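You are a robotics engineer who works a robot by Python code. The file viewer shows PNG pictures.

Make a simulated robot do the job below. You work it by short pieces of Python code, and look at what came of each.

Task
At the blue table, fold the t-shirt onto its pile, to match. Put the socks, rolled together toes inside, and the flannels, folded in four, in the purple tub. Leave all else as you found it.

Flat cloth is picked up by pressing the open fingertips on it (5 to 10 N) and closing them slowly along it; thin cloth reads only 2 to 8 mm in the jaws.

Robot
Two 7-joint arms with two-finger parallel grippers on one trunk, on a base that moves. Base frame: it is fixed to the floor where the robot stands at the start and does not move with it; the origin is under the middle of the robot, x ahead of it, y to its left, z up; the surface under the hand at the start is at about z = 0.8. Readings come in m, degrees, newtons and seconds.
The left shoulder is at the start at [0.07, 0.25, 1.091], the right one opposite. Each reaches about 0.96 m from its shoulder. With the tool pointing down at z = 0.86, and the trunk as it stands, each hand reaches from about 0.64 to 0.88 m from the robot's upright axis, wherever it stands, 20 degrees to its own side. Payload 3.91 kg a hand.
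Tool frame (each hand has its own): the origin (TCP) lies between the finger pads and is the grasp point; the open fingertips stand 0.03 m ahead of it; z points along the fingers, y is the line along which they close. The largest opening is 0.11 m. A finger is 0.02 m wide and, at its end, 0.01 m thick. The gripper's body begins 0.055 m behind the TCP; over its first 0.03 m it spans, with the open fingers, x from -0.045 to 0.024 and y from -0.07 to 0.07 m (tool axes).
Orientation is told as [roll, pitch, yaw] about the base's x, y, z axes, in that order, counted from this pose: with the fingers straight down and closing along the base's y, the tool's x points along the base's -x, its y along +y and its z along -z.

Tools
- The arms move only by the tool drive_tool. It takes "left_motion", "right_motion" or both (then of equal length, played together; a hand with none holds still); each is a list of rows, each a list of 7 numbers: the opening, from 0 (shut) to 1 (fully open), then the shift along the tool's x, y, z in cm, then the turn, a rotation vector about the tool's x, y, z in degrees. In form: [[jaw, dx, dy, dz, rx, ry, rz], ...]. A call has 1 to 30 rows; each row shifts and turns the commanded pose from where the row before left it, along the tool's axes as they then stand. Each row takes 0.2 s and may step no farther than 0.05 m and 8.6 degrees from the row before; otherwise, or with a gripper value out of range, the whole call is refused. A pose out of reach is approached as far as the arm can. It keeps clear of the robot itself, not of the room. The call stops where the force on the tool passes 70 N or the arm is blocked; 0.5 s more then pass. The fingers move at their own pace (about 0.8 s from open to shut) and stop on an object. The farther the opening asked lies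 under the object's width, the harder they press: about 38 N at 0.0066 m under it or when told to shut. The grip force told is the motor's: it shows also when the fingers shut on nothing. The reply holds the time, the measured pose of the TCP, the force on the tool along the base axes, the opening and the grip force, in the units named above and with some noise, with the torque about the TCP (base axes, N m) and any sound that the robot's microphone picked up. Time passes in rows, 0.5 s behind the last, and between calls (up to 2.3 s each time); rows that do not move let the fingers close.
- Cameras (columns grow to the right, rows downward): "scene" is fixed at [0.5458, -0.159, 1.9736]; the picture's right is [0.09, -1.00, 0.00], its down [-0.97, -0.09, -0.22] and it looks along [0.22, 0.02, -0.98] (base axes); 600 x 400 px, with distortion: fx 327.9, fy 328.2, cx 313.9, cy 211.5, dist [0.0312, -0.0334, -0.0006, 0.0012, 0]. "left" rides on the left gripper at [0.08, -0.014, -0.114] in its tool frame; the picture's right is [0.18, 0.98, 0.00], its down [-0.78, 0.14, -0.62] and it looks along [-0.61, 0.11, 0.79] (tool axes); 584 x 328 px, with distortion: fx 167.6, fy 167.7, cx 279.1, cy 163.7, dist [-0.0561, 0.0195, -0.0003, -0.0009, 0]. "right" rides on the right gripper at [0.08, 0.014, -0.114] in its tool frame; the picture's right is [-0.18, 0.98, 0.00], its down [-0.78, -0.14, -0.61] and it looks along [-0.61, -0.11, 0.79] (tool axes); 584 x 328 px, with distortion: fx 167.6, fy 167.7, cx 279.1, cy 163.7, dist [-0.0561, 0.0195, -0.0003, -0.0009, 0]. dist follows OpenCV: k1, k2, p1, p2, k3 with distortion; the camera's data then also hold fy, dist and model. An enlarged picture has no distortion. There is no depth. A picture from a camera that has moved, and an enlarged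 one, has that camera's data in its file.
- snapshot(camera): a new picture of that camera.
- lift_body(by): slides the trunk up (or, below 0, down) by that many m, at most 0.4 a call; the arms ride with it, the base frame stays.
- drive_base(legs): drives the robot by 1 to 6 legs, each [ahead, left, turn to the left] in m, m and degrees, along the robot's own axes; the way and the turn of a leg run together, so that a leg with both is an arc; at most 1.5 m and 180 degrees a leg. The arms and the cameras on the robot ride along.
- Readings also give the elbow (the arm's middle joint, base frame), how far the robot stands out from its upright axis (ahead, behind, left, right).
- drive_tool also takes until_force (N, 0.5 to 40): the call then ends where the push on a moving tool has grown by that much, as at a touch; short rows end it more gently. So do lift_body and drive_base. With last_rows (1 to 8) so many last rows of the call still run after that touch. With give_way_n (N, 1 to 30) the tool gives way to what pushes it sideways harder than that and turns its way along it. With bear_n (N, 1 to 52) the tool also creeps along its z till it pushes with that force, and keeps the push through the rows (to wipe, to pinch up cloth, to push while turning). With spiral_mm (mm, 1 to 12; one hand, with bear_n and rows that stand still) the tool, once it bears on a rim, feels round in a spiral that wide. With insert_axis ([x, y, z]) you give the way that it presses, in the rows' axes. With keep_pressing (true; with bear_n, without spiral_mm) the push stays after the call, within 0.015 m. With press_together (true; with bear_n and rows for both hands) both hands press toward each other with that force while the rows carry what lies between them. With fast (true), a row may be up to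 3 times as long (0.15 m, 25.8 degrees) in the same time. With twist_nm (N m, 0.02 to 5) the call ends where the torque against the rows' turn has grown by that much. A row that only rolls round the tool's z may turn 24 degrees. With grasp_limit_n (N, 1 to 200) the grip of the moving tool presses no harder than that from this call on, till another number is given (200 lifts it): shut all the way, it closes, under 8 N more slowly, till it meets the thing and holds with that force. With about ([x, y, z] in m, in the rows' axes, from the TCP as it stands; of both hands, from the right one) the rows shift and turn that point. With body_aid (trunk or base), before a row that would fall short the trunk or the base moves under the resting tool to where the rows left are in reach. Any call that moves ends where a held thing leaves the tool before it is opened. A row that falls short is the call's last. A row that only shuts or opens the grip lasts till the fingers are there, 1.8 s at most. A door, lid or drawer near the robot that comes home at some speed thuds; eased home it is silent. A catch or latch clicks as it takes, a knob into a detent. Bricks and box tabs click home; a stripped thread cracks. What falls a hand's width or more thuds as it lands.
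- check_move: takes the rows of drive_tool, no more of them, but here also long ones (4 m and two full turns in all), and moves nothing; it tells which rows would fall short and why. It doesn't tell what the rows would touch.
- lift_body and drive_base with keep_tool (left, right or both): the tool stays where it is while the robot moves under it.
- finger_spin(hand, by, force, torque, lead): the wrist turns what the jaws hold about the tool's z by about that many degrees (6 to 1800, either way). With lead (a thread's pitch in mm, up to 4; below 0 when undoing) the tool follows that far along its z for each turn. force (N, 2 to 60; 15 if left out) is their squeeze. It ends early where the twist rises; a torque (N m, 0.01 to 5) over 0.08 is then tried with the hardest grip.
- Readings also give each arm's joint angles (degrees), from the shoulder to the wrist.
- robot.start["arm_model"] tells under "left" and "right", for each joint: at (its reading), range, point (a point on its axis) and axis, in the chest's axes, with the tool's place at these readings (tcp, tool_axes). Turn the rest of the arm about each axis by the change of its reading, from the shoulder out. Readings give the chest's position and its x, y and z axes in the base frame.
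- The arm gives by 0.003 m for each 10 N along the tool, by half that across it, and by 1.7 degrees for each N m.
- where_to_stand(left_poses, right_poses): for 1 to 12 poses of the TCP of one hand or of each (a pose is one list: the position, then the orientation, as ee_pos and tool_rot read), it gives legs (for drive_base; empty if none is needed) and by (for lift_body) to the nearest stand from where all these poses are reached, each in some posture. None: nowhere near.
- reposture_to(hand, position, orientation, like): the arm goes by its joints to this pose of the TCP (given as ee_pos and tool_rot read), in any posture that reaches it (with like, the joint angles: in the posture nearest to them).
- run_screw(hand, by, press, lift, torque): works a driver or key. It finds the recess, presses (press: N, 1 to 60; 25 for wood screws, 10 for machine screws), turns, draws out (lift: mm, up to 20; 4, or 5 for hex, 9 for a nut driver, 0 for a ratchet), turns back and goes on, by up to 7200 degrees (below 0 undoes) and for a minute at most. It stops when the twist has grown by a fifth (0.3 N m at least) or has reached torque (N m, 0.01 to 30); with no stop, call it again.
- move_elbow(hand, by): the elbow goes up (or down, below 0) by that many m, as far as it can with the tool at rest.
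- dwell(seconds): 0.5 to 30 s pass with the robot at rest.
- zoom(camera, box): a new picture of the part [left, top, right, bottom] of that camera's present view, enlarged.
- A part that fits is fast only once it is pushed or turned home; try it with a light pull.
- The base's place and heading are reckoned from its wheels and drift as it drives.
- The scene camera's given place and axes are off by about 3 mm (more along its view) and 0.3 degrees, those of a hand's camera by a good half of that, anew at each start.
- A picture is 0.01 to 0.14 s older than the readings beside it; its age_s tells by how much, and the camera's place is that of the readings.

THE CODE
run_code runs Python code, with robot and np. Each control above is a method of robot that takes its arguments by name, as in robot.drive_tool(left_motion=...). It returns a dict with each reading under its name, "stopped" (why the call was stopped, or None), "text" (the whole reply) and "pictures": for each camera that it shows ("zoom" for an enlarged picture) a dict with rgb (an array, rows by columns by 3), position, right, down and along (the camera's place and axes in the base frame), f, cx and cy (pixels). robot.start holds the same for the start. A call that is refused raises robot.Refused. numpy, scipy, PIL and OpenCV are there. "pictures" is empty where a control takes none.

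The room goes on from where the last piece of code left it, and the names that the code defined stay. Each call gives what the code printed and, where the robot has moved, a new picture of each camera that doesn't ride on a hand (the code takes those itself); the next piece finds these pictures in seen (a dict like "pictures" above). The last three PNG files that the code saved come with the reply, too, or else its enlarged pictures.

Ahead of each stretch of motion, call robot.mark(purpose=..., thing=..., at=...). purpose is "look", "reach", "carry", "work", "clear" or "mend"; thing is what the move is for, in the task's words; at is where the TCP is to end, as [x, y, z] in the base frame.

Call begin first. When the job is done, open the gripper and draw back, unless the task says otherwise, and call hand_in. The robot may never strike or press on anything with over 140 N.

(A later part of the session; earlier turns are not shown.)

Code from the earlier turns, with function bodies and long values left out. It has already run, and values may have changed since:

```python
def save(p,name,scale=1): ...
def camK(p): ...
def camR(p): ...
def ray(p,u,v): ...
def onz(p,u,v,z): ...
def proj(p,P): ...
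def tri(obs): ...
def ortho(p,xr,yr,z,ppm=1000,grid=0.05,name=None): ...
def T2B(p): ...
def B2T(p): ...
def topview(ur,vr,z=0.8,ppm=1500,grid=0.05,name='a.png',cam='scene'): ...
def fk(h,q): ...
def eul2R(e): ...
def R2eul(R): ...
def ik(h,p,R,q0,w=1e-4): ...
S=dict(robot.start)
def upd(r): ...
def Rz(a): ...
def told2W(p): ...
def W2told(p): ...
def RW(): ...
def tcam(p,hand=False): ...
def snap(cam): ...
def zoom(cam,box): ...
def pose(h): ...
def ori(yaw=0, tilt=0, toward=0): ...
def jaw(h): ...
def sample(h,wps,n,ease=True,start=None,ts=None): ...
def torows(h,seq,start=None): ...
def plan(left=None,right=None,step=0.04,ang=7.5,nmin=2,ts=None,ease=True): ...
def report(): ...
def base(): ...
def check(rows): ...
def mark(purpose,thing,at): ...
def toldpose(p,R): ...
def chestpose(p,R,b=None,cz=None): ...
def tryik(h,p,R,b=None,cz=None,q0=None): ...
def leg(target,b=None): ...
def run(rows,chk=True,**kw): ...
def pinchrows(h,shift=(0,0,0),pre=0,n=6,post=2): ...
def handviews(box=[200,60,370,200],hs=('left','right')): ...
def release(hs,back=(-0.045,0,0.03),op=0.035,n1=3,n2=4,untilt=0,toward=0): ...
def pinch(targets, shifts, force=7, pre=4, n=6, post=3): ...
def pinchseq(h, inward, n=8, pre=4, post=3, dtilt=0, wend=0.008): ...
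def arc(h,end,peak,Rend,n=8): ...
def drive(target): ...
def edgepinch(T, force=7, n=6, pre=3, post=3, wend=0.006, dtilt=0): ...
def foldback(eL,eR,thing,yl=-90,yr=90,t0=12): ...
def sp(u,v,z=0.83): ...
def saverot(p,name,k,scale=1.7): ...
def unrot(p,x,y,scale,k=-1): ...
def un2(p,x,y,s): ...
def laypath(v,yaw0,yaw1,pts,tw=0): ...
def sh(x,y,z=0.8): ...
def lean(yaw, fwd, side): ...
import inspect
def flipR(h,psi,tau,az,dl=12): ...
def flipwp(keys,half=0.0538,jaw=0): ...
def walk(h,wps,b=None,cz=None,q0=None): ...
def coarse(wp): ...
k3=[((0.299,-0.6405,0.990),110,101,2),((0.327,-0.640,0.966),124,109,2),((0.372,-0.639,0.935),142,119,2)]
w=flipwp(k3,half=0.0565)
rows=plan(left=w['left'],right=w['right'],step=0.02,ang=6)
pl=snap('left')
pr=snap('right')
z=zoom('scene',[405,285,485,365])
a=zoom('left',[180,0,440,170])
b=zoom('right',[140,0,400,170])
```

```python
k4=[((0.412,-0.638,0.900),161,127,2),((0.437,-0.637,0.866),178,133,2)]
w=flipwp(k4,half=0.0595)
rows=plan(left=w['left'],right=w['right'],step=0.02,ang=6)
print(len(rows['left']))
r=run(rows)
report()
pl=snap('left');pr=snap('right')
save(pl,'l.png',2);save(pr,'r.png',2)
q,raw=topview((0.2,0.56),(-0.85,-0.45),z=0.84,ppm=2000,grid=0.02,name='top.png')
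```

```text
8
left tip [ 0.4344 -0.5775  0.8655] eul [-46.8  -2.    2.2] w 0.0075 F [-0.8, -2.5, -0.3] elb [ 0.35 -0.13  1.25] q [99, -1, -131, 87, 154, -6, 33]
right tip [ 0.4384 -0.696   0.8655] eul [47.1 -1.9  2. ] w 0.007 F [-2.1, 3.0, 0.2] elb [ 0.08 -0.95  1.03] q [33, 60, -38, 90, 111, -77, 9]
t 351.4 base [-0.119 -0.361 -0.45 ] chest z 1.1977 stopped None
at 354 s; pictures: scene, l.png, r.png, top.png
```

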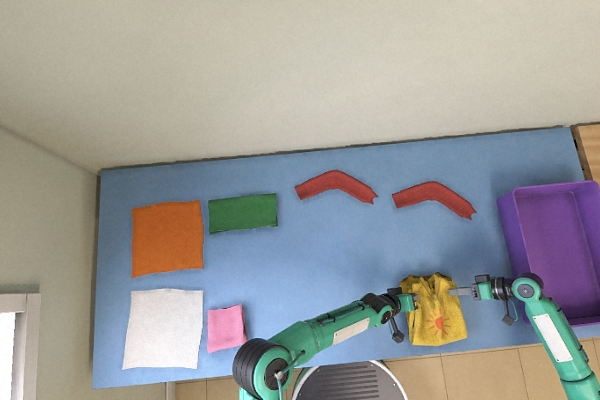

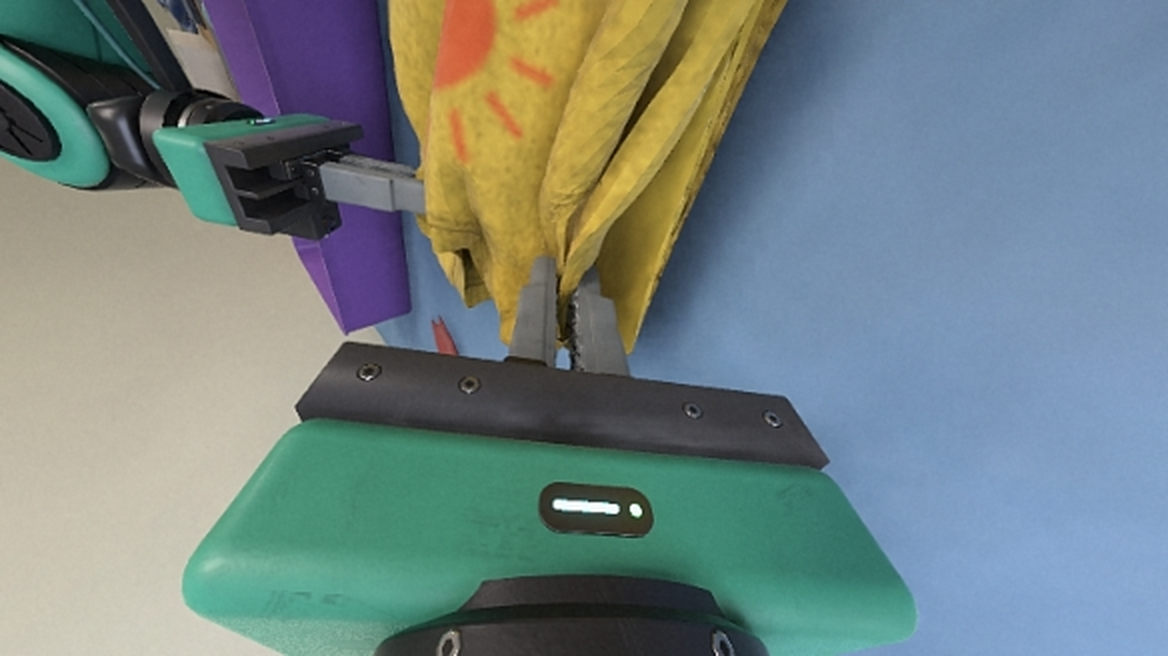

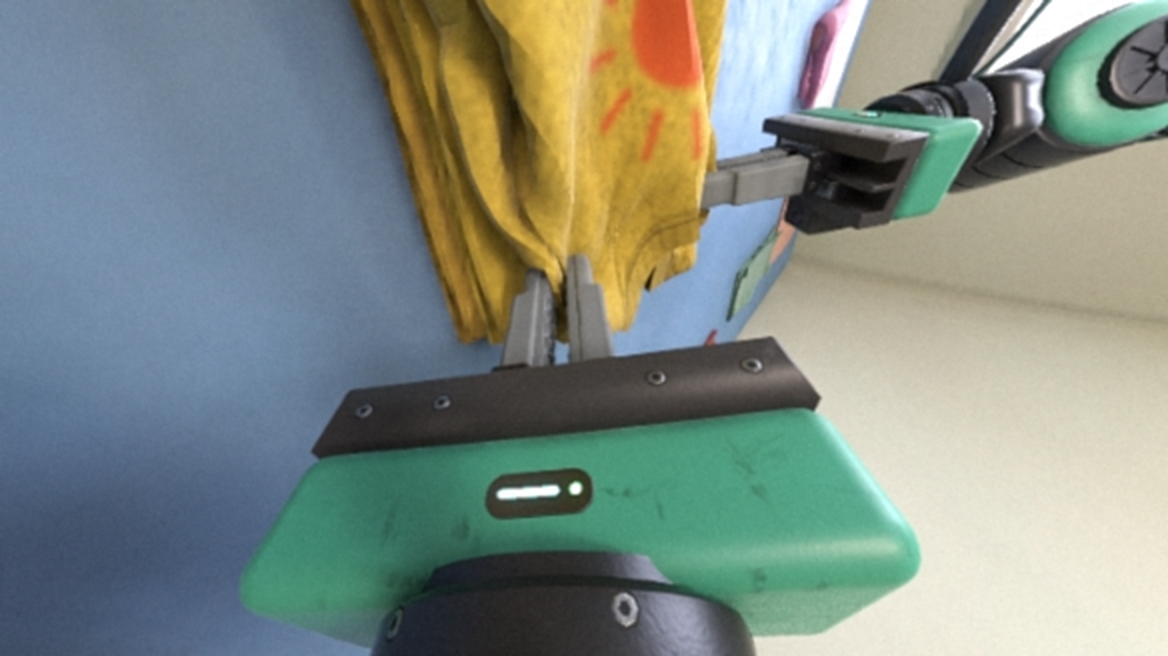

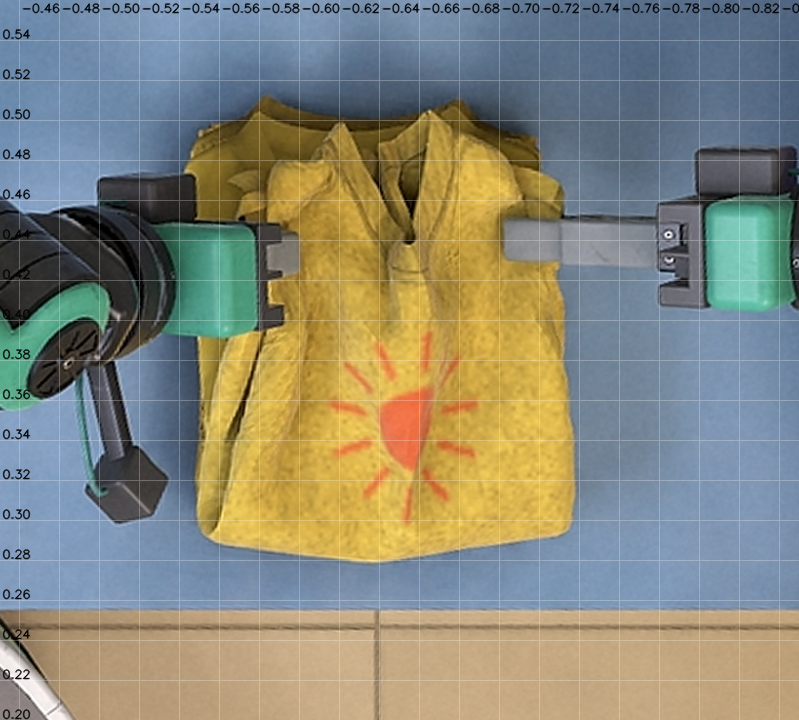

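```python
mark('carry','t-shirt',[0.437,-0.57,0.85])
w=flipwp([((0.4385,-0.637,0.853),180,133,2)],half=0.0675)
rows=plan(left=w['left'],right=w['right'],step=0.004,ang=6,ease=False)
rows={h:[[0,0,0,0,0,0,0]]*2+v for h,v in rows.items()}
print(len(rows['left']))
r=run(rows,grasp_limit_n=2,until_force=6)
report(); print(S['left_finger_force'],S['right_finger_force'])
pl=snap('left');pr=snap('right')
handviews([190,30,380,200])
q,raw=topview((0.2,0.56),(-0.85,-0.45),z=0.84,ppm=2000,grid=0.02,name='top.png')
```

```text
6
left tip [ 0.4357 -0.5708  0.8539] eul [-47.4  -0.2   1.7] w 0.0078 F [-0.1, -7.5, 1.2] elb [ 0.35 -0.12  1.22] q [95, 2, -128, 86, 146, -9, 38]
right tip [ 0.4412 -0.7024  0.8541] eul [47.5  0.   2.2] w 0.0075 F [-3.4, 6.7, 1.9] elb [ 0.08 -0.95  1.02] q [34, 59, -38, 87, 111, -79, 8]
t 356.6 base [-0.119 -0.361 -0.45 ] chest z 1.197 stopped None
16.2 16.0
at 357 s; pictures: scene, a.png, b.png, top.png
```

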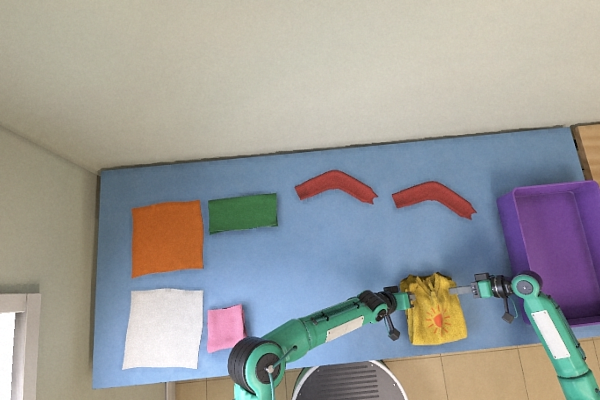

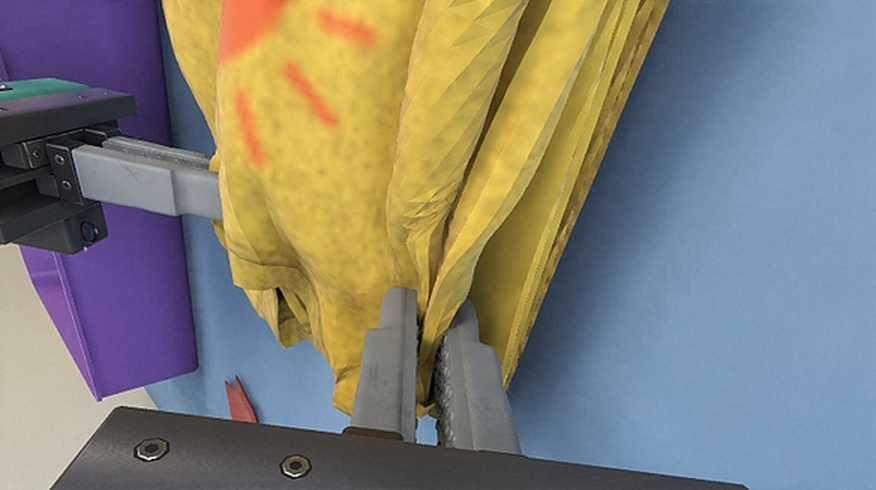

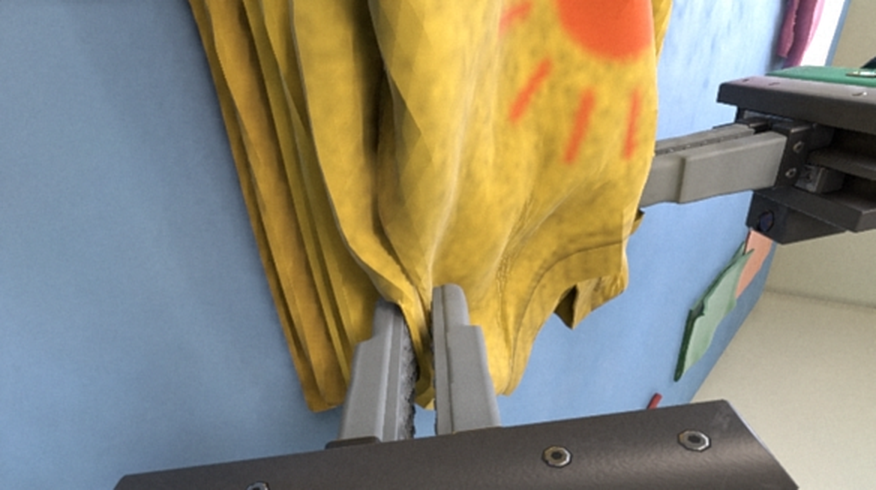

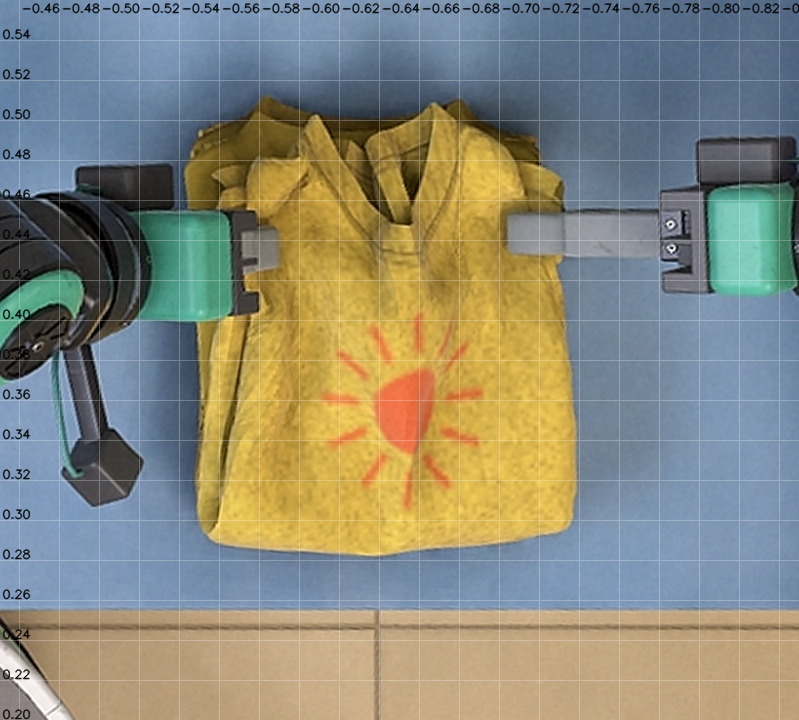

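```python
r=upd(robot.dwell(seconds=0.5)); print(r['text'])
```

```text
time_s: 357.1
left_ee_pos: [0.5318, -0.4659, 0.8741]
left_tool_rot: [-47.5, -0.2, 12.4]
left_wrist_force: [-0.3, -7.3, 1.1]
left_mean force: [-0.26, -7.4, 1.18]
left_torque: [-0.19, -0.2, 0.1]
left_gripper_width: 0.0078
left_finger_force: 15.8
left_joint angles: [95.3, 1.6, -127.4, 85.6, 145.5, -8.9, 38.4]
left_elbow: [0.369, -0.0561, 1.2221]
right_ee_pos: [0.5712, -0.6375, 0.8744]
right_tool_rot: [47.5, 0.0, 12.9]
right_wrist_force: [-3.4, 7.0, 2.1]
right_mean force: [-3.4, 6.93, 1.99]
right_torque: [0.12, -0.1, -0.04]
right_gripper_width: 0.0075
right_finger_force: 16.2
right_joint angles: [33.9, 58.7, -38.3, 86.8, 111.2, -78.9, 8.0]
right_elbow: [0.259, -0.9209, 1.0238]
trunk travel left (down, up): [-0.633, 0.307]
robot x, y, heading: [-0.0473, -0.384, 10.2]
stands out: [0.62, 0.29, 0.32, 0.66]
chest position: [-0.0436, -0.384, 1.1969]
chest axes: [[0.9834, 0.1812, -0.0035], [-0.1812, 0.9834, 0.0018], [0.0038, -0.0011, 1.0]]
at 357 s; pictures: scene
```

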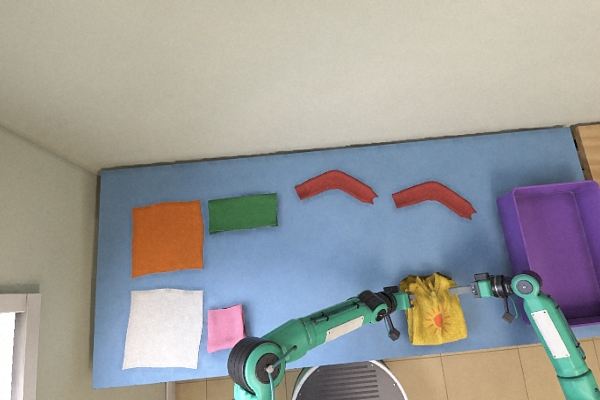

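```python
mark('clear','t-shirt',[0.435,-0.52,0.87])
rows={}
for h,sg in(('left',1),('right',-1)):
    p,R=pose(h); s=np.array([-np.sin(np.radians(2)),np.cos(np.radians(2)),0])*sg; j=0.026/0.11
    seq=[(p+s*0.0005,R,j),(p+s*0.003,R,j),(p+s*0.008+[0,0,0.001],R,j),(p+s*0.016+[0,0,0.001],R,j),(p+s*0.027+[0,0,0.001],R,j),(p+s*0.04+[0,0,0.004],R,j),(p+s*0.052+[0,0,0.012],R,j),(p+s*0.058+[0,0,0.024],R,j)]
    rows[h]=torows(h,seq)
r=run(rows,grasp_limit_n=200)
report()
pl=snap('left');pr=snap('right')
handviews([150,0,440,190])
q,raw=topview((0.2,0.56),(-0.85,-0.45),z=0.84,ppm=2000,grid=0.02,name='top.png')
```

```text
left tip [ 0.4346 -0.5109  0.8772] eul [-47.1  -0.1   1.7] w 0.0258 F [-1.1, -0.7, 0.0] elb [ 0.35 -0.05  1.24] q [98, 11, -126, 94, 136, -11, 45]
right tip [ 0.4442 -0.7617  0.8778] eul [46.9 -0.2  1.9] w 0.0264 F [-1.2, 1.0, 0.3] elb [ 0.08 -0.96  1.04] q [35, 62, -36, 82, 114, -84, 4]
t 360.6 base [-0.119 -0.361 -0.45 ] chest z 1.1973 stopped None
at 361 s; pictures: scene, a.png, b.png, top.png
```

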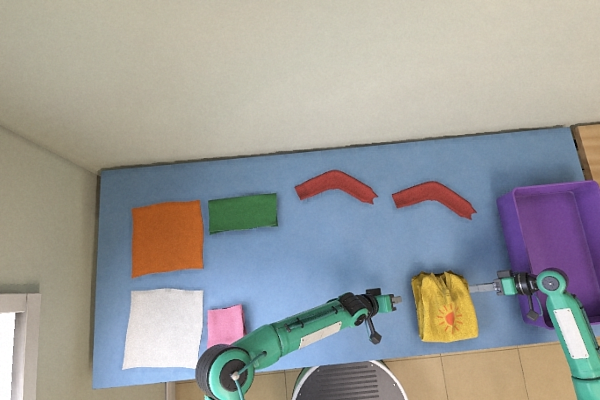

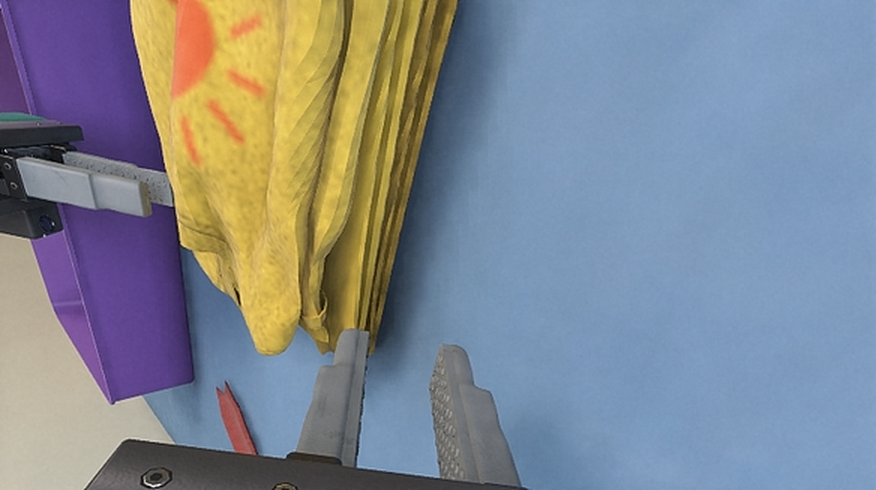

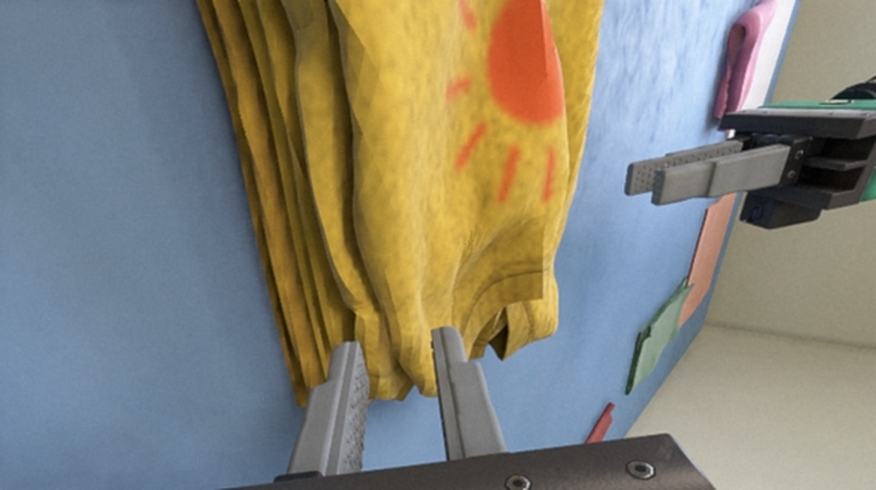

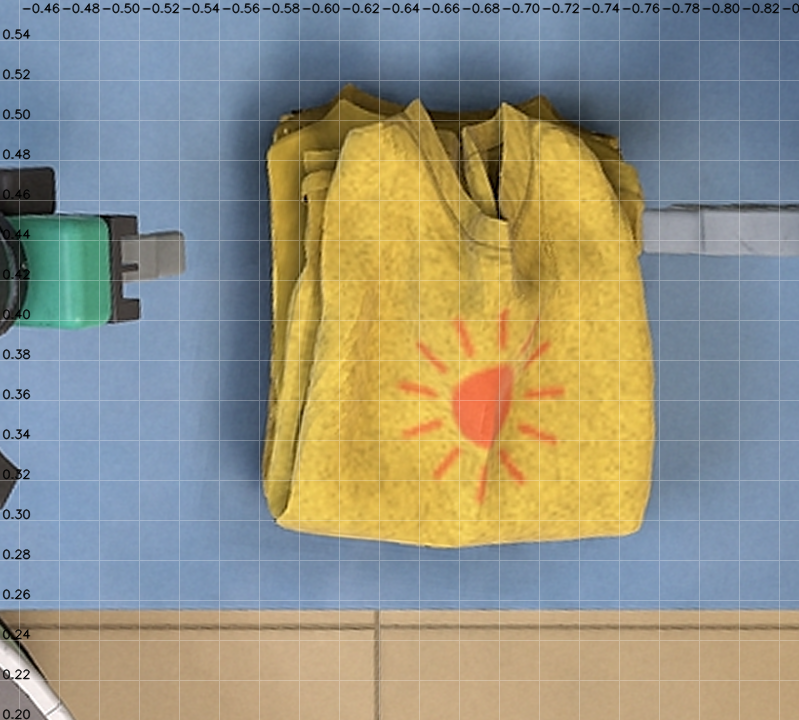

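```python
z=zoom('scene',[405,262,495,352]); save(z,'z.png',1.6)
a=zoom('right',[215,80,335,170]); save(a,'a.png',1.7)
b=zoom('left',[190,0,340,160]); save(b,'b.png',1.7)
print(r['text'])
```

```text
time_s: 360.6
left_ee_pos: [0.5196, -0.4074, 0.8976]
left_tool_rot: [-47.1, -0.1, 12.4]
left_wrist_force: [-1.1, -0.7, 0.0]
left_torque: [0.07, -0.09, 0.14]
left_gripper_width: 0.0258
left_finger_force: 0.0
left_joint angles: [97.6, 10.7, -126.0, 93.6, 135.7, -10.9, 44.6]
left_elbow: [0.3522, 0.0049, 1.2389]
right_ee_pos: [0.5849, -0.695, 0.8983]
right_tool_rot: [46.9, -0.2, 12.6]
right_wrist_force: [-1.2, 1.0, 0.3]
right_torque: [-0.1, -0.12, -0.08]
right_gripper_width: 0.0264
right_finger_force: 0.1
right_joint angles: [35.1, 61.8, -35.9, 82.0, 113.7, -84.5, 3.8]
right_elbow: [0.255, -0.934, 1.044]
left joints allow a turn about the tool's z of: [240.0, -150.0]
right joints allow a turn about the tool's z of: [170.0, -180.0]
trunk travel left (down, up): [-0.632, 0.308]
robot x, y, heading: [-0.0473, -0.384, 10.2]
stands out: [0.62, 0.29, 0.38, 0.67]
chest position: [-0.043, -0.3838, 1.1973]
chest axes: [[0.9834, 0.1812, -0.004], [-0.1812, 0.9834, 0.0017], [0.0043, -0.001, 1.0]]
at 361 s; pictures: z.png, a.png, b.png
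```

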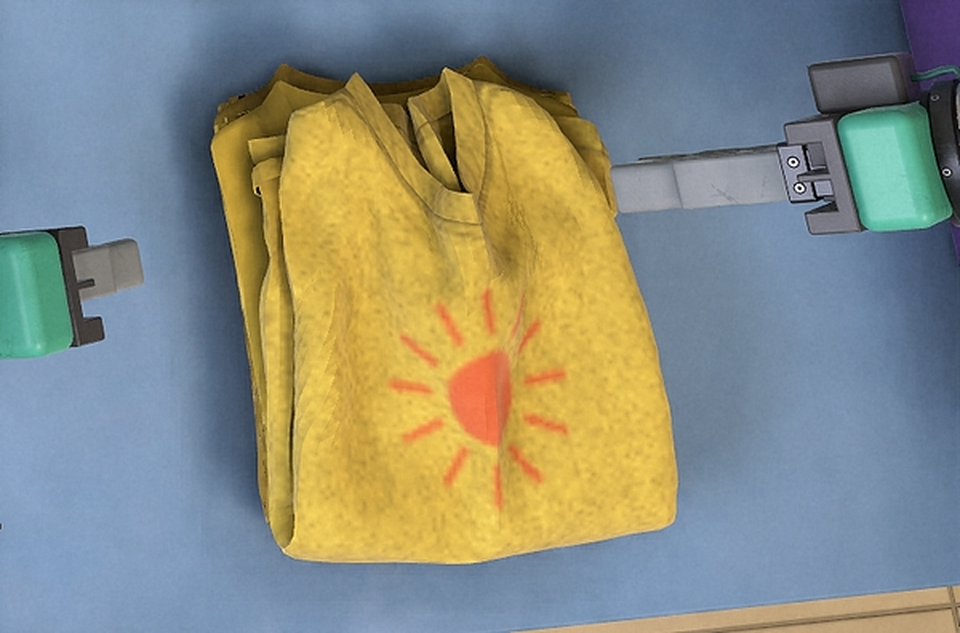

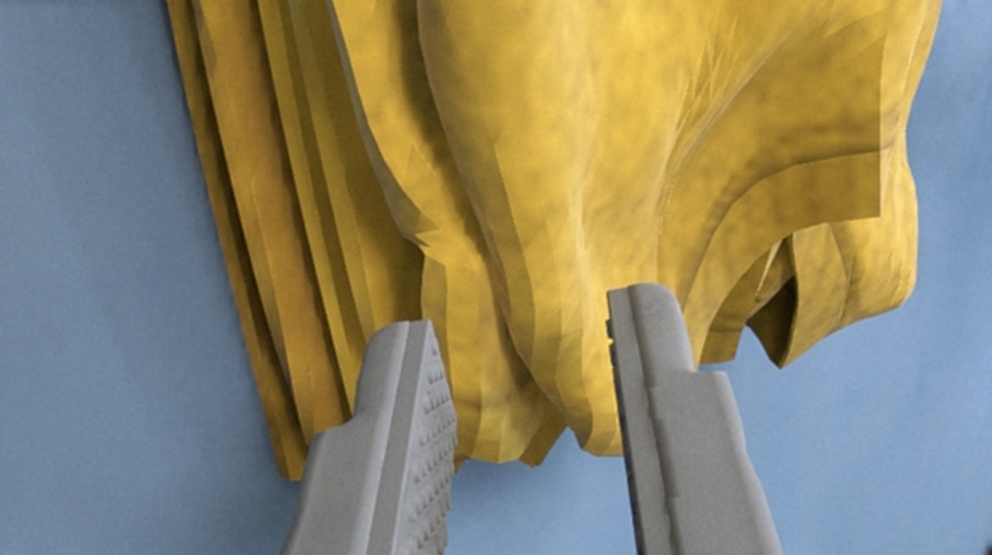

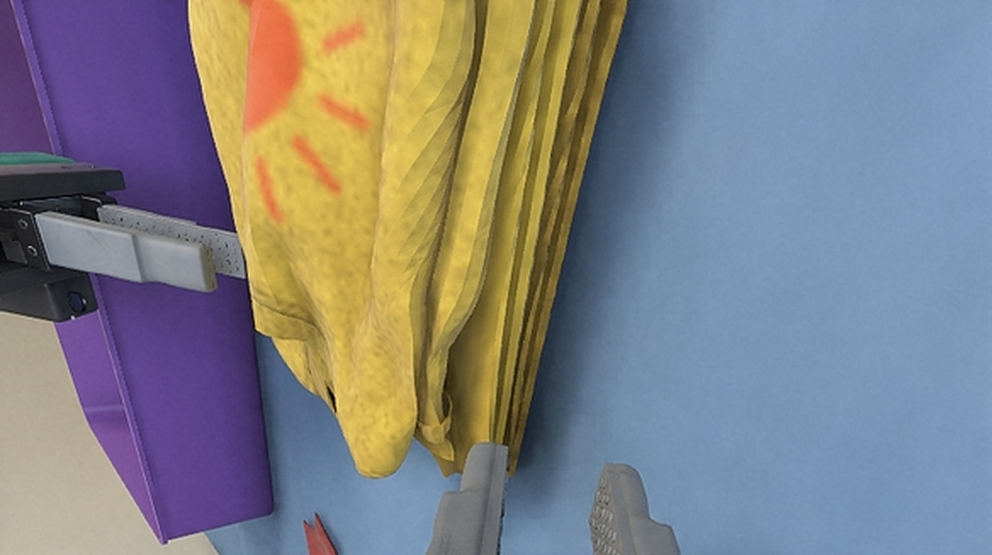

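```python
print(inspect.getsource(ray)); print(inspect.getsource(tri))
def dens(pts,n=300):
    pts=np.array(pts,float); d=np.r_[0,np.cumsum(np.linalg.norm(np.diff(pts,axis=0),axis=1))]; t=np.linspace(0,d[-1],n)
    return np.stack([np.interp(t,d,pts[:,0]),np.interp(t,d,pts[:,1])],1)
def tricurve(pa,A,sa,pb,B,sb):
    Bd=dens(B)/sb; db=np.array([ray(pb,*x) for x in Bd]); db/=np.linalg.norm(db,axis=1)[:,None]; oa=np.array(pa['position']); ob=np.array(pb['position'])
    for x in np.array(A,float)/sa:
        da=ray(pa,*x); da=da/np.linalg.norm(da); n=np.cross(da,db); dist=np.abs(n@(ob-oa))/np.linalg.norm(n,axis=1); i=dist.argmin()
        t=np.linalg.lstsq(np.stack([da,-db[i]],1),ob-oa,rcond=None)[0]
        print((oa+t[0]*da).round(4),'miss',dist[i].round(4),'i',i)
print('R chest');tricurve(z,[(535,100),(560,135),(585,175),(615,220),(640,285),(660,350)],1.6,a,[(420,30),(435,120),(470,200),(500,260),(515,350),(545,410),(590,450)],1.7)
print('R hem');tricurve(z,[(598,128),(608,160),(612,200)],1.6,a,[(350,90),(385,200),(420,250),(425,320),(455,440),(490,462)],1.7)
print('L chest');tricurve(z,[(290,115),(282,170),(282,220),(293,280),(298,350),(295,450)],1.6,b,[(473,20),(465,100),(440,200),(425,290),(415,350),(415,420),(400,465)],1.7)
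print('L hem');tricurve(z,[(250,142),(254,185),(268,255),(262,330),(265,400)],1.6,b,[(520,60),(500,170),(490,250),(470,310),(447,360),(452,420),(455,460)],1.7)
print('L pile top');tricurve(z,[(212,140),(225,230),(240,320)],1.6,b,[(540,60),(520,170),(503,300),(492,440),(490,470)],1.7)
print('sun',tri([(z,478/1.6,400/1.6),(b,275/1.7,55/1.7)]))
```

```text
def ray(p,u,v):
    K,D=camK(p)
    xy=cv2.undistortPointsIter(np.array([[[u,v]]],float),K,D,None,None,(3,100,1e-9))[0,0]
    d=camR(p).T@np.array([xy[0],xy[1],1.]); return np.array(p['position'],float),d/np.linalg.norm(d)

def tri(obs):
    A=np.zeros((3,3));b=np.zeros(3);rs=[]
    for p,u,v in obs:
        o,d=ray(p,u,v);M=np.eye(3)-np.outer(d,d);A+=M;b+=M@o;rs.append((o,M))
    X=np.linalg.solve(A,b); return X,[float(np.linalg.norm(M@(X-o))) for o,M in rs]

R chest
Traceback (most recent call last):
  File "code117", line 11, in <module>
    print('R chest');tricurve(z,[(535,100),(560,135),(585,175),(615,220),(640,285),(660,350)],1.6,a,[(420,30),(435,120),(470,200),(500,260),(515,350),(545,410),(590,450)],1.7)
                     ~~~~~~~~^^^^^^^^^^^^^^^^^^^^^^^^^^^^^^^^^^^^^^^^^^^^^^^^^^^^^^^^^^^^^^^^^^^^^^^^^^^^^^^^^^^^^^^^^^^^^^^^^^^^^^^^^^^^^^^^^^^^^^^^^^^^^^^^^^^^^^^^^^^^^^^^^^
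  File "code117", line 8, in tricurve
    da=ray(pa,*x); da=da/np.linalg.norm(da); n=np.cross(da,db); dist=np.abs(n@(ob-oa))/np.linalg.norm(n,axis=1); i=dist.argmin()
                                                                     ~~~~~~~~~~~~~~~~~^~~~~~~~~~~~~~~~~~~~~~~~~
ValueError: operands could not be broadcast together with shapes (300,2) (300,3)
at 361 s; pictures: none, as the robot has not moved
```

```python
def tricurve(pa,A,sa,pb,B,sb):
    Bd=dens(B)/sb; db=np.array([ray(pb,*x)[1] for x in Bd]); oa=np.array(pa['position']); ob=np.array(pb['position'])
    for x in np.array(A,float)/sa:
        da=ray(pa,*x)[1]; n=np.cross(da,db); dist=np.abs(n@(ob-oa))/np.linalg.norm(n,axis=1); i=dist.argmin()
        t=np.linalg.lstsq(np.stack([da,-db[i]],1),ob-oa,rcond=None)[0]
        print((oa+t[0]*da).round(4),'miss',dist[i].round(4),'i',i)
print('R chest');tricurve(z,[(535,100),(560,135),(585,175),(615,220),(640,285),(660,350)],1.6,a,[(420,30),(435,120),(470,200),(500,260),(515,350),(545,410),(590,450)],1.7)
print('R hem');tricurve(z,[(598,128),(608,160),(612,200)],1.6,a,[(350,90),(385,200),(420,250),(425,320),(455,440),(490,462)],1.7)
print('L chest');tricurve(z,[(290,115),(282,170),(282,220),(293,280),(298,350),(295,450)],1.6,b,[(473,20),(465,100),(440,200),(425,290),(415,350),(415,420),(400,465)],1.7)
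print('L hem');tricurve(z,[(250,142),(254,185),(268,255),(262,330),(265,400)],1.6,b,[(520,60),(500,170),(490,250),(470,310),(447,360),(452,420),(455,460)],1.7)
print('L pile top');tricurve(z,[(212,140),(225,230),(240,320)],1.6,b,[(540,60),(520,170),(503,300),(492,440),(490,470)],1.7)
print('sun',tri([(z,478/1.6,400/1.6),(b,275/1.7,55/1.7)]))
print('front collar',tri([(z,472/1.6,195/1.6),(a,878/1.7,217/1.7),(b,256/1.7,330/1.7)]))
print('R tip',tri([(z,615/1.6,212/1.6),(a,610/1.7,290/1.7)]), pose('right')[0])
```

```text
R chest
[ 0.4895 -0.7337  0.8603] miss 0.005 i 299
[ 0.4725 -0.7413  0.8626] miss 0.0001 i 275
[ 0.4534 -0.7494  0.8625] miss 0.0 i 222
[ 0.4324 -0.7561  0.8696] miss 0.0001 i 164
[ 0.4026 -0.7623  0.8683] miss 0.0001 i 38
[ 0.3744 -0.7625  0.8751] miss 0.0199 i 0
R hem
[ 0.4739 -0.7604  0.8608] miss 0.0029 i 299
[ 0.4588 -0.7638  0.8573] miss 0.0001 i 248
[ 0.4406 -0.7628  0.8557] miss 0.0 i 176
L chest
[ 0.4937 -0.6191  0.8561] miss 0.0013 i 299
[ 0.4691 -0.611   0.8567] miss 0.0 i 273
[ 0.4467 -0.6061  0.8599] miss 0.0001 i 244
[ 0.4194 -0.6073  0.8579] miss 0.0001 i 196
[ 0.3881 -0.6052  0.8553] miss 0.0 i 134
[ 0.3446 -0.5969  0.8536] miss 0.0001 i 24
L hem
[ 0.4828 -0.604   0.8376] miss 0.0 i 295
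[ 0.4631 -0.6008  0.8435] miss 0.0001 i 270
[ 0.4309 -0.6012  0.8462] miss 0.0001 i 215
[ 0.397  -0.5947  0.8398] miss 0.0001 i 146
[ 0.3662 -0.5901  0.8424] miss 0.0 i 71
L pile top
[ 0.4853 -0.5889  0.8277] miss 0.0002 i 299
[ 0.4434 -0.5865  0.8339] miss 0.0002 i 240
[ 0.4023 -0.5858  0.8375] miss 0.0001 i 162
sun (array([ 0.35859576, -0.67624808,  0.87619178]), [0.002486009888087469, 0.0024860098880874204])
front collar (array([ 0.44998698, -0.681114  ,  0.89396798]), [0.002001104579262526, 0.0018130266363539495, 0.00152674295795941])
R tip (array([ 0.43645022, -0.74912658,  0.88586164]), [0.0006143594833646818, 0.0006143594833646197]) [ 0.44420863 -0.76172844  0.87780191]
at 361 s; pictures: none, as the robot has not moved
```

```python
print('L tip',tri([(z,143/1.6,280/1.6),(b,470/1.7,447/1.7)]), pose('left')[0]+np.array([-0.01,-0.68*0.021,0.73*0.021]))
def fromlower(h,low,tilt,op,az=1):
    R=flipR(h,180,180-tilt,az); n=R[:,1]*np.sign(R[2,1])
    return (np.array(low)+n*op/2,R,op/0.11)
wl=[fromlower('left',(0.450,-0.565,0.872),58,0.038),fromlower('left',(0.453,-0.597,0.858),60,0.04),fromlower('left',(0.454,-0.615,0.8475),60,0.04)]
wr=[fromlower('right',(0.452,-0.772,0.875),50,0.036),fromlower('right',(0.455,-0.760,0.8655),51,0.04),fromlower('right',(0.456,-0.748,0.852),51,0.04)]
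walk('left',wl);walk('right',wr)
p,R=wr[-1][:2]
for d,y in((0.085,.07),(0.15,.07),(0.17,.05),(0.22,.05)):
    n=R[:,1]*np.sign(R[2,1]); print(d,(p-R[:,2]*d-n*y).round(3))
q,raw=topview((0.25,0.60),(-1.05,-0.70),z=0.91,ppm=2000,grid=0.02,name='top.png')
```

```text
L tip (array([ 0.42875177, -0.5293422 ,  0.89207317]), [0.0001555896696996816, 0.0001555896696996445]) [ 0.42456514 -0.52515404  0.89250841]
left [ 0.45  -0.575  0.888] err 0.0 q [84, 10, -112, 84, 136, -14, 35] el [ 0.34 -0.06  1.15] wr [ 0.44 -0.39  1.  ] camz 0.964
left [ 0.453 -0.607  0.875] err 0.0 q [80, 6, -109, 79, 136, -15, 32] el [ 0.34 -0.09  1.12] wr [ 0.45 -0.42  0.99] camz 0.947
left [ 0.454 -0.625  0.865] err 0.0 q [78, 4, -109, 75, 136, -15, 31] el [ 0.34 -0.11  1.11] wr [ 0.45 -0.43  0.97] camz 0.937
right [ 0.452 -0.76   0.889] err 0.0 q [36, 60, -36, 79, 116, -86, 4] el [ 0.08 -0.95  1.04] wr [ 0.45 -0.93  1.03] camz 0.981
right [ 0.455 -0.747  0.881] err 0.0 q [36, 59, -36, 79, 115, -85, 4] el [ 0.08 -0.95  1.03] wr [ 0.45 -0.92  1.02] camz 0.972
right [ 0.456 -0.735  0.868] err 0.0 q [35, 57, -36, 79, 115, -83, 4] el [ 0.09 -0.94  1.02] wr [ 0.45 -0.91  1.01] camz 0.958
0.085 [ 0.458 -0.846  0.867]
0.15 [ 0.459 -0.896  0.908]
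0.17 [ 0.459 -0.899  0.936]
0.22 [ 0.459 -0.938  0.967]
at 361 s; pictures: top.png
```

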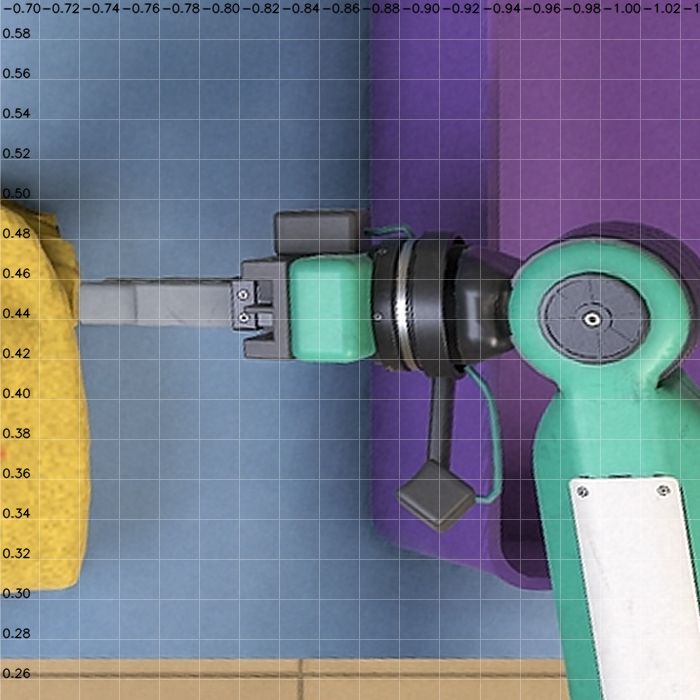

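```python
mark('mend','t-shirt',[0.452,-0.622,0.865])
wl=[fromlower('left',(0.447,-0.562,0.872),58,0.038),fromlower('left',(0.450,-0.594,0.858),60,0.04),fromlower('left',(0.451,-0.612,0.8478),60,0.04)]
rows=plan(left=wl,right=wr,step=0.015,ang=5,ts=[0.45,0.75,1])
r=run(rows)
report()
a=zoom('right',[215,70,345,170]); save(a,'a.png',1.6)
b=zoom('left',[215,70,345,170]); save(b,'b.png',1.6)
q,raw=topview((0.2,0.56),(-0.88,-0.48),z=0.86,ppm=2000,grid=0.02,name='top.png')
```

```text
left tip [ 0.4511 -0.6213  0.8658] eul [-60.    0.1   0.9] w 0.0406 F [-1.5, -0.1, 0.8] elb [ 0.34 -0.1   1.12] q [80, 4, -110, 77, 137, -14, 31]
right tip [ 0.4547 -0.7362  0.8689] eul [50.9  0.   0.9] w 0.04 F [-1.8, -0.2, 4.0] elb [ 0.09 -0.95  1.03] q [35, 58, -36, 80, 115, -83, 4]
t 363.3 base [-0.119 -0.361 -0.45 ] chest z 1.1973 stopped None
at 363 s; pictures: scene, a.png, b.png, top.png
```

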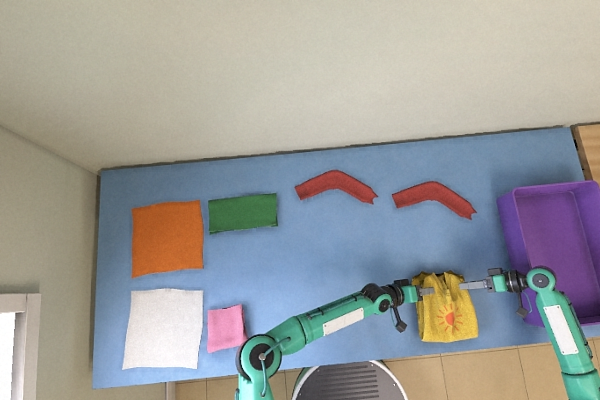

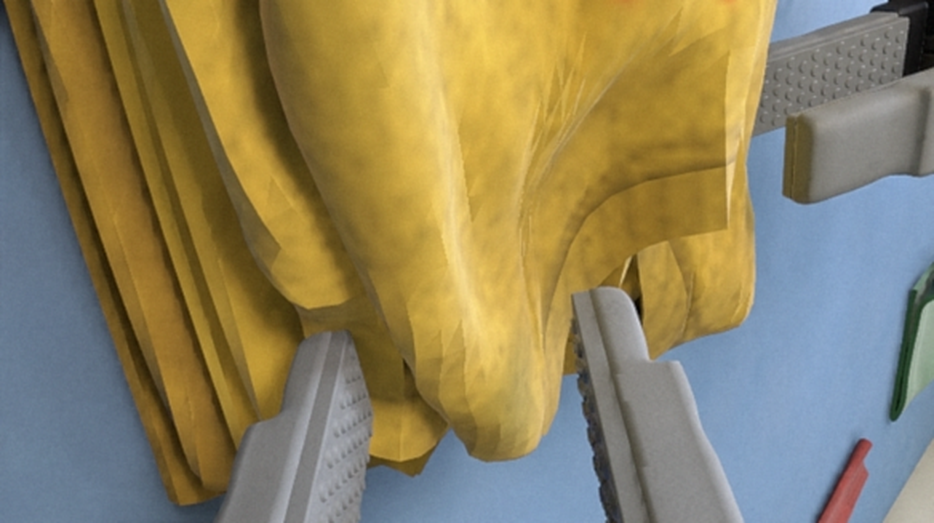

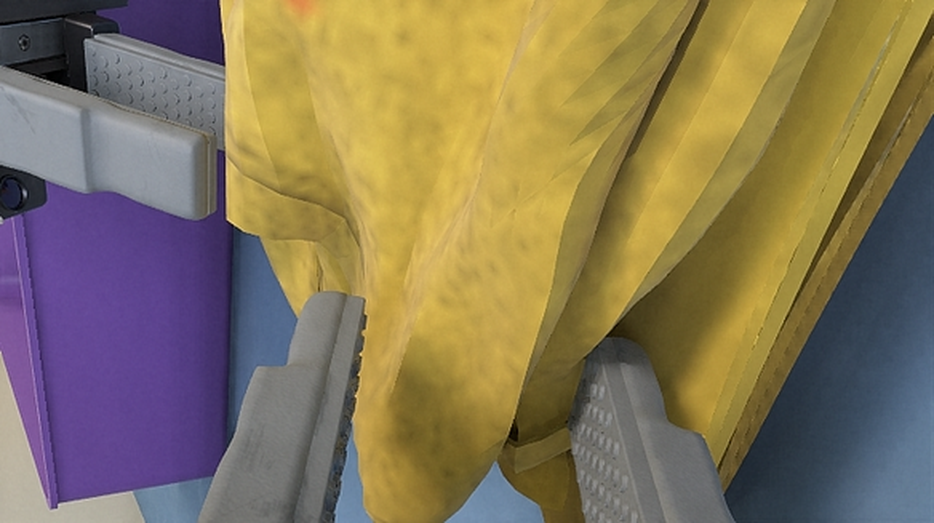

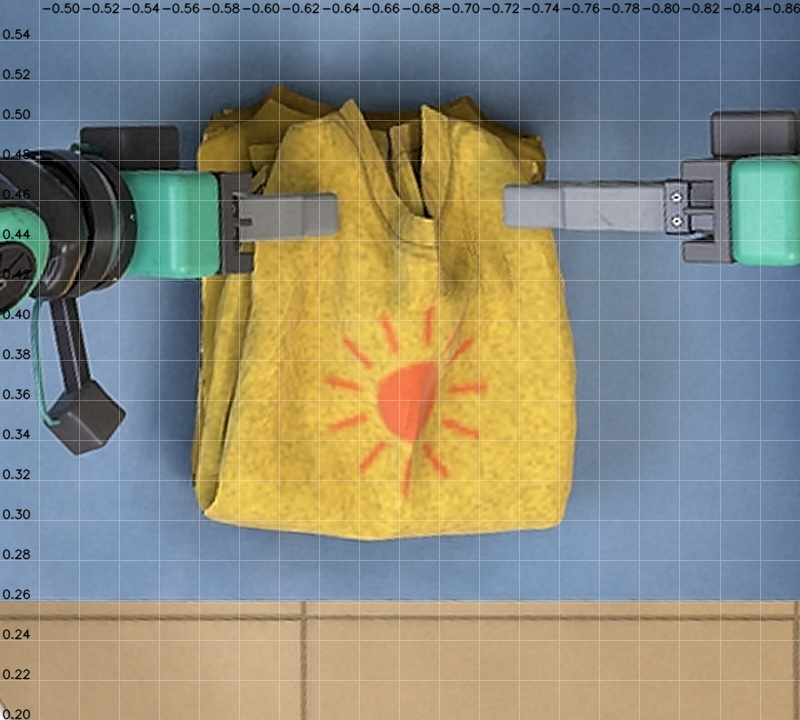

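```python
rows={}
for h,sg in(('left',1),('right',-1)):
    p,R=pose(h); d=R[:,2]*(0.002 if h=='right' else 0.0)
    seq=[(p+d*min(1,(i+1)/3),R,0.04/0.11*max(0,1-(i+1)/5)) for i in range(7)]
    rows[h]=torows(h,seq)
r=run(rows)
report()
a=zoom('right',[215,70,345,170]); save(a,'a.png',1.6)
b=zoom('left',[215,70,345,170]); save(b,'b.png',1.6)
q,raw=topview((0.2,0.56),(-0.88,-0.48),z=0.86,ppm=2000,grid=0.02,name='top.png')
```

```text
left tip [ 0.4511 -0.6215  0.8655] eul [-59.7  -0.1   0.9] w 0.0046 F [-1.7, -0.7, 0.3] elb [ 0.35 -0.1   1.12] q [80, 4, -110, 77, 137, -14, 32]
right tip [ 0.4559 -0.734   0.8662] eul [51.1  0.3  1.1] w 0.0032 F [-1.5, 0.8, 0.4] elb [ 0.09 -0.94  1.02] q [35, 58, -36, 80, 115, -83, 4]
t 370.6 base [-0.119 -0.361 -0.45 ] chest z 1.1972 stopped None
at 371 s; pictures: scene, a.png, b.png, top.png
```

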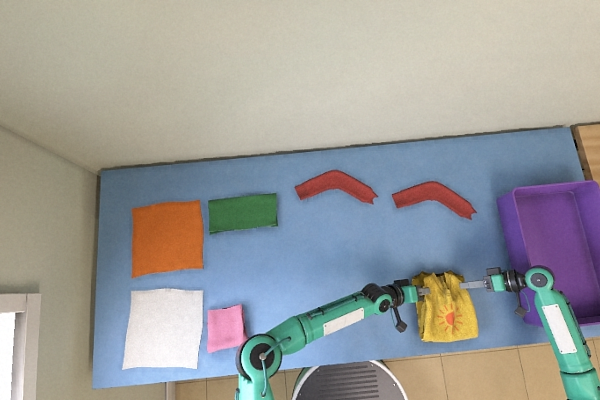

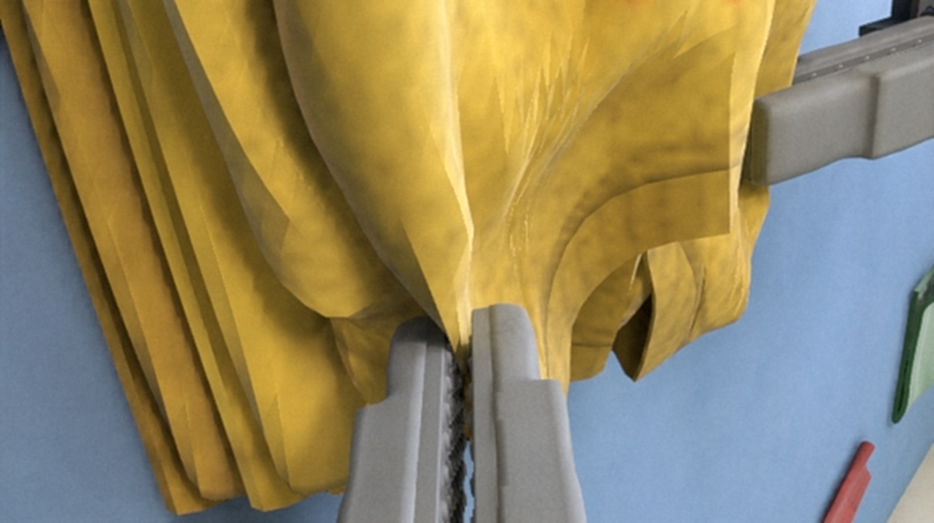

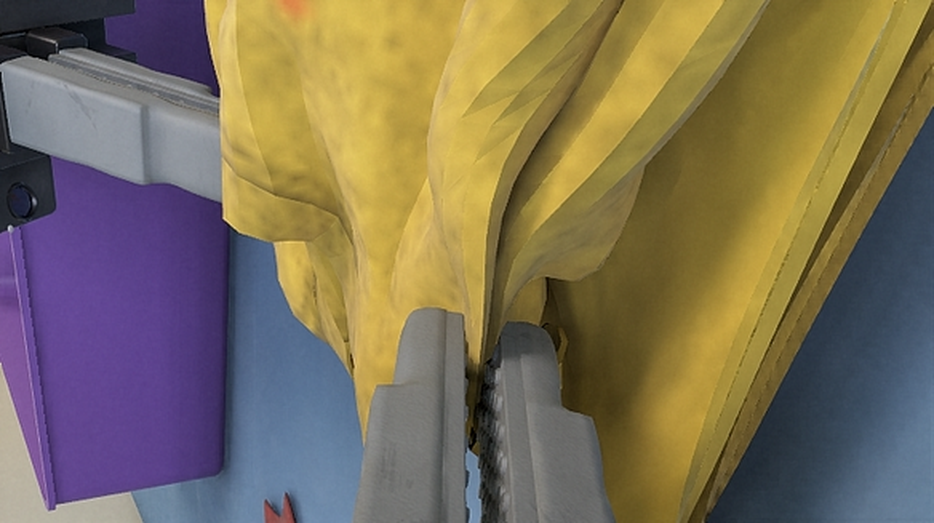

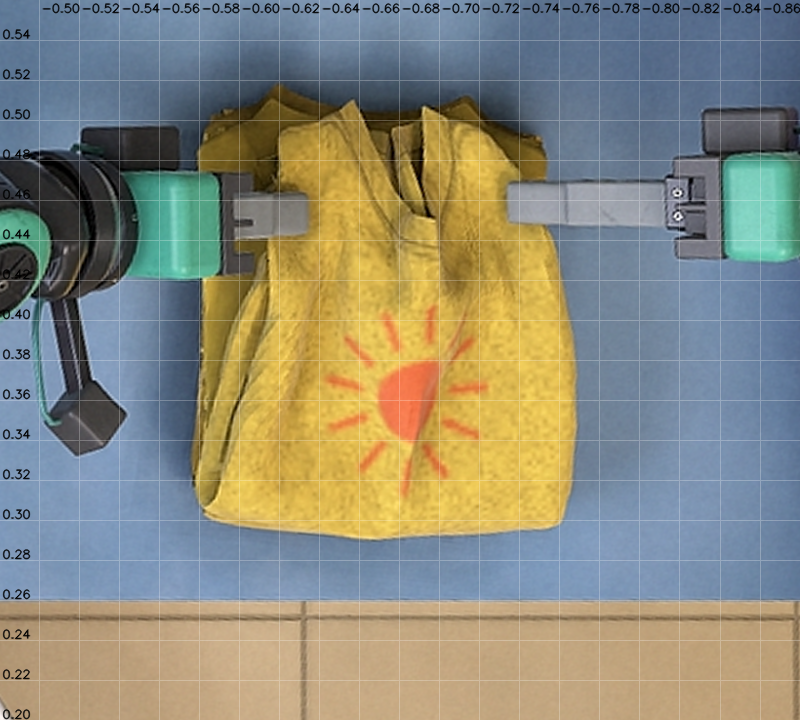

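```python
rows=plan(left=[(np.array([0.4535,-0.599,0.866]),)],right=[(np.array([0.457,-0.753,0.868]),)],step=0.003,ease=False)
r=run(rows,until_force=2.5)
report()
a=zoom('right',[190,20,380,170]); save(a,'a.png',1.6)
b=zoom('left',[190,20,380,170]); save(b,'b.png',1.6)
q,raw=topview((0.2,0.56),(-0.88,-0.48),z=0.86,ppm=2000,grid=0.02,name='top.png')
```

```text
left tip [ 0.4537 -0.5989  0.8651] eul [-59.7  -0.1   0.9] w 0.0046 F [-1.6, -1.1, 0.2] elb [ 0.34 -0.08  1.12] q [80, 7, -110, 80, 136, -14, 31]
right tip [ 0.4563 -0.7531  0.8682] eul [51.1  0.3  0.9] w 0.0032 F [-1.6, 1.4, 0.2] elb [ 0.09 -0.95  1.03] q [35, 59, -35, 78, 115, -85, 2]
t 372.5 base [-0.119 -0.361 -0.45 ] chest z 1.1972 stopped None
at 375 s; pictures: scene, a.png, b.png, top.png
```

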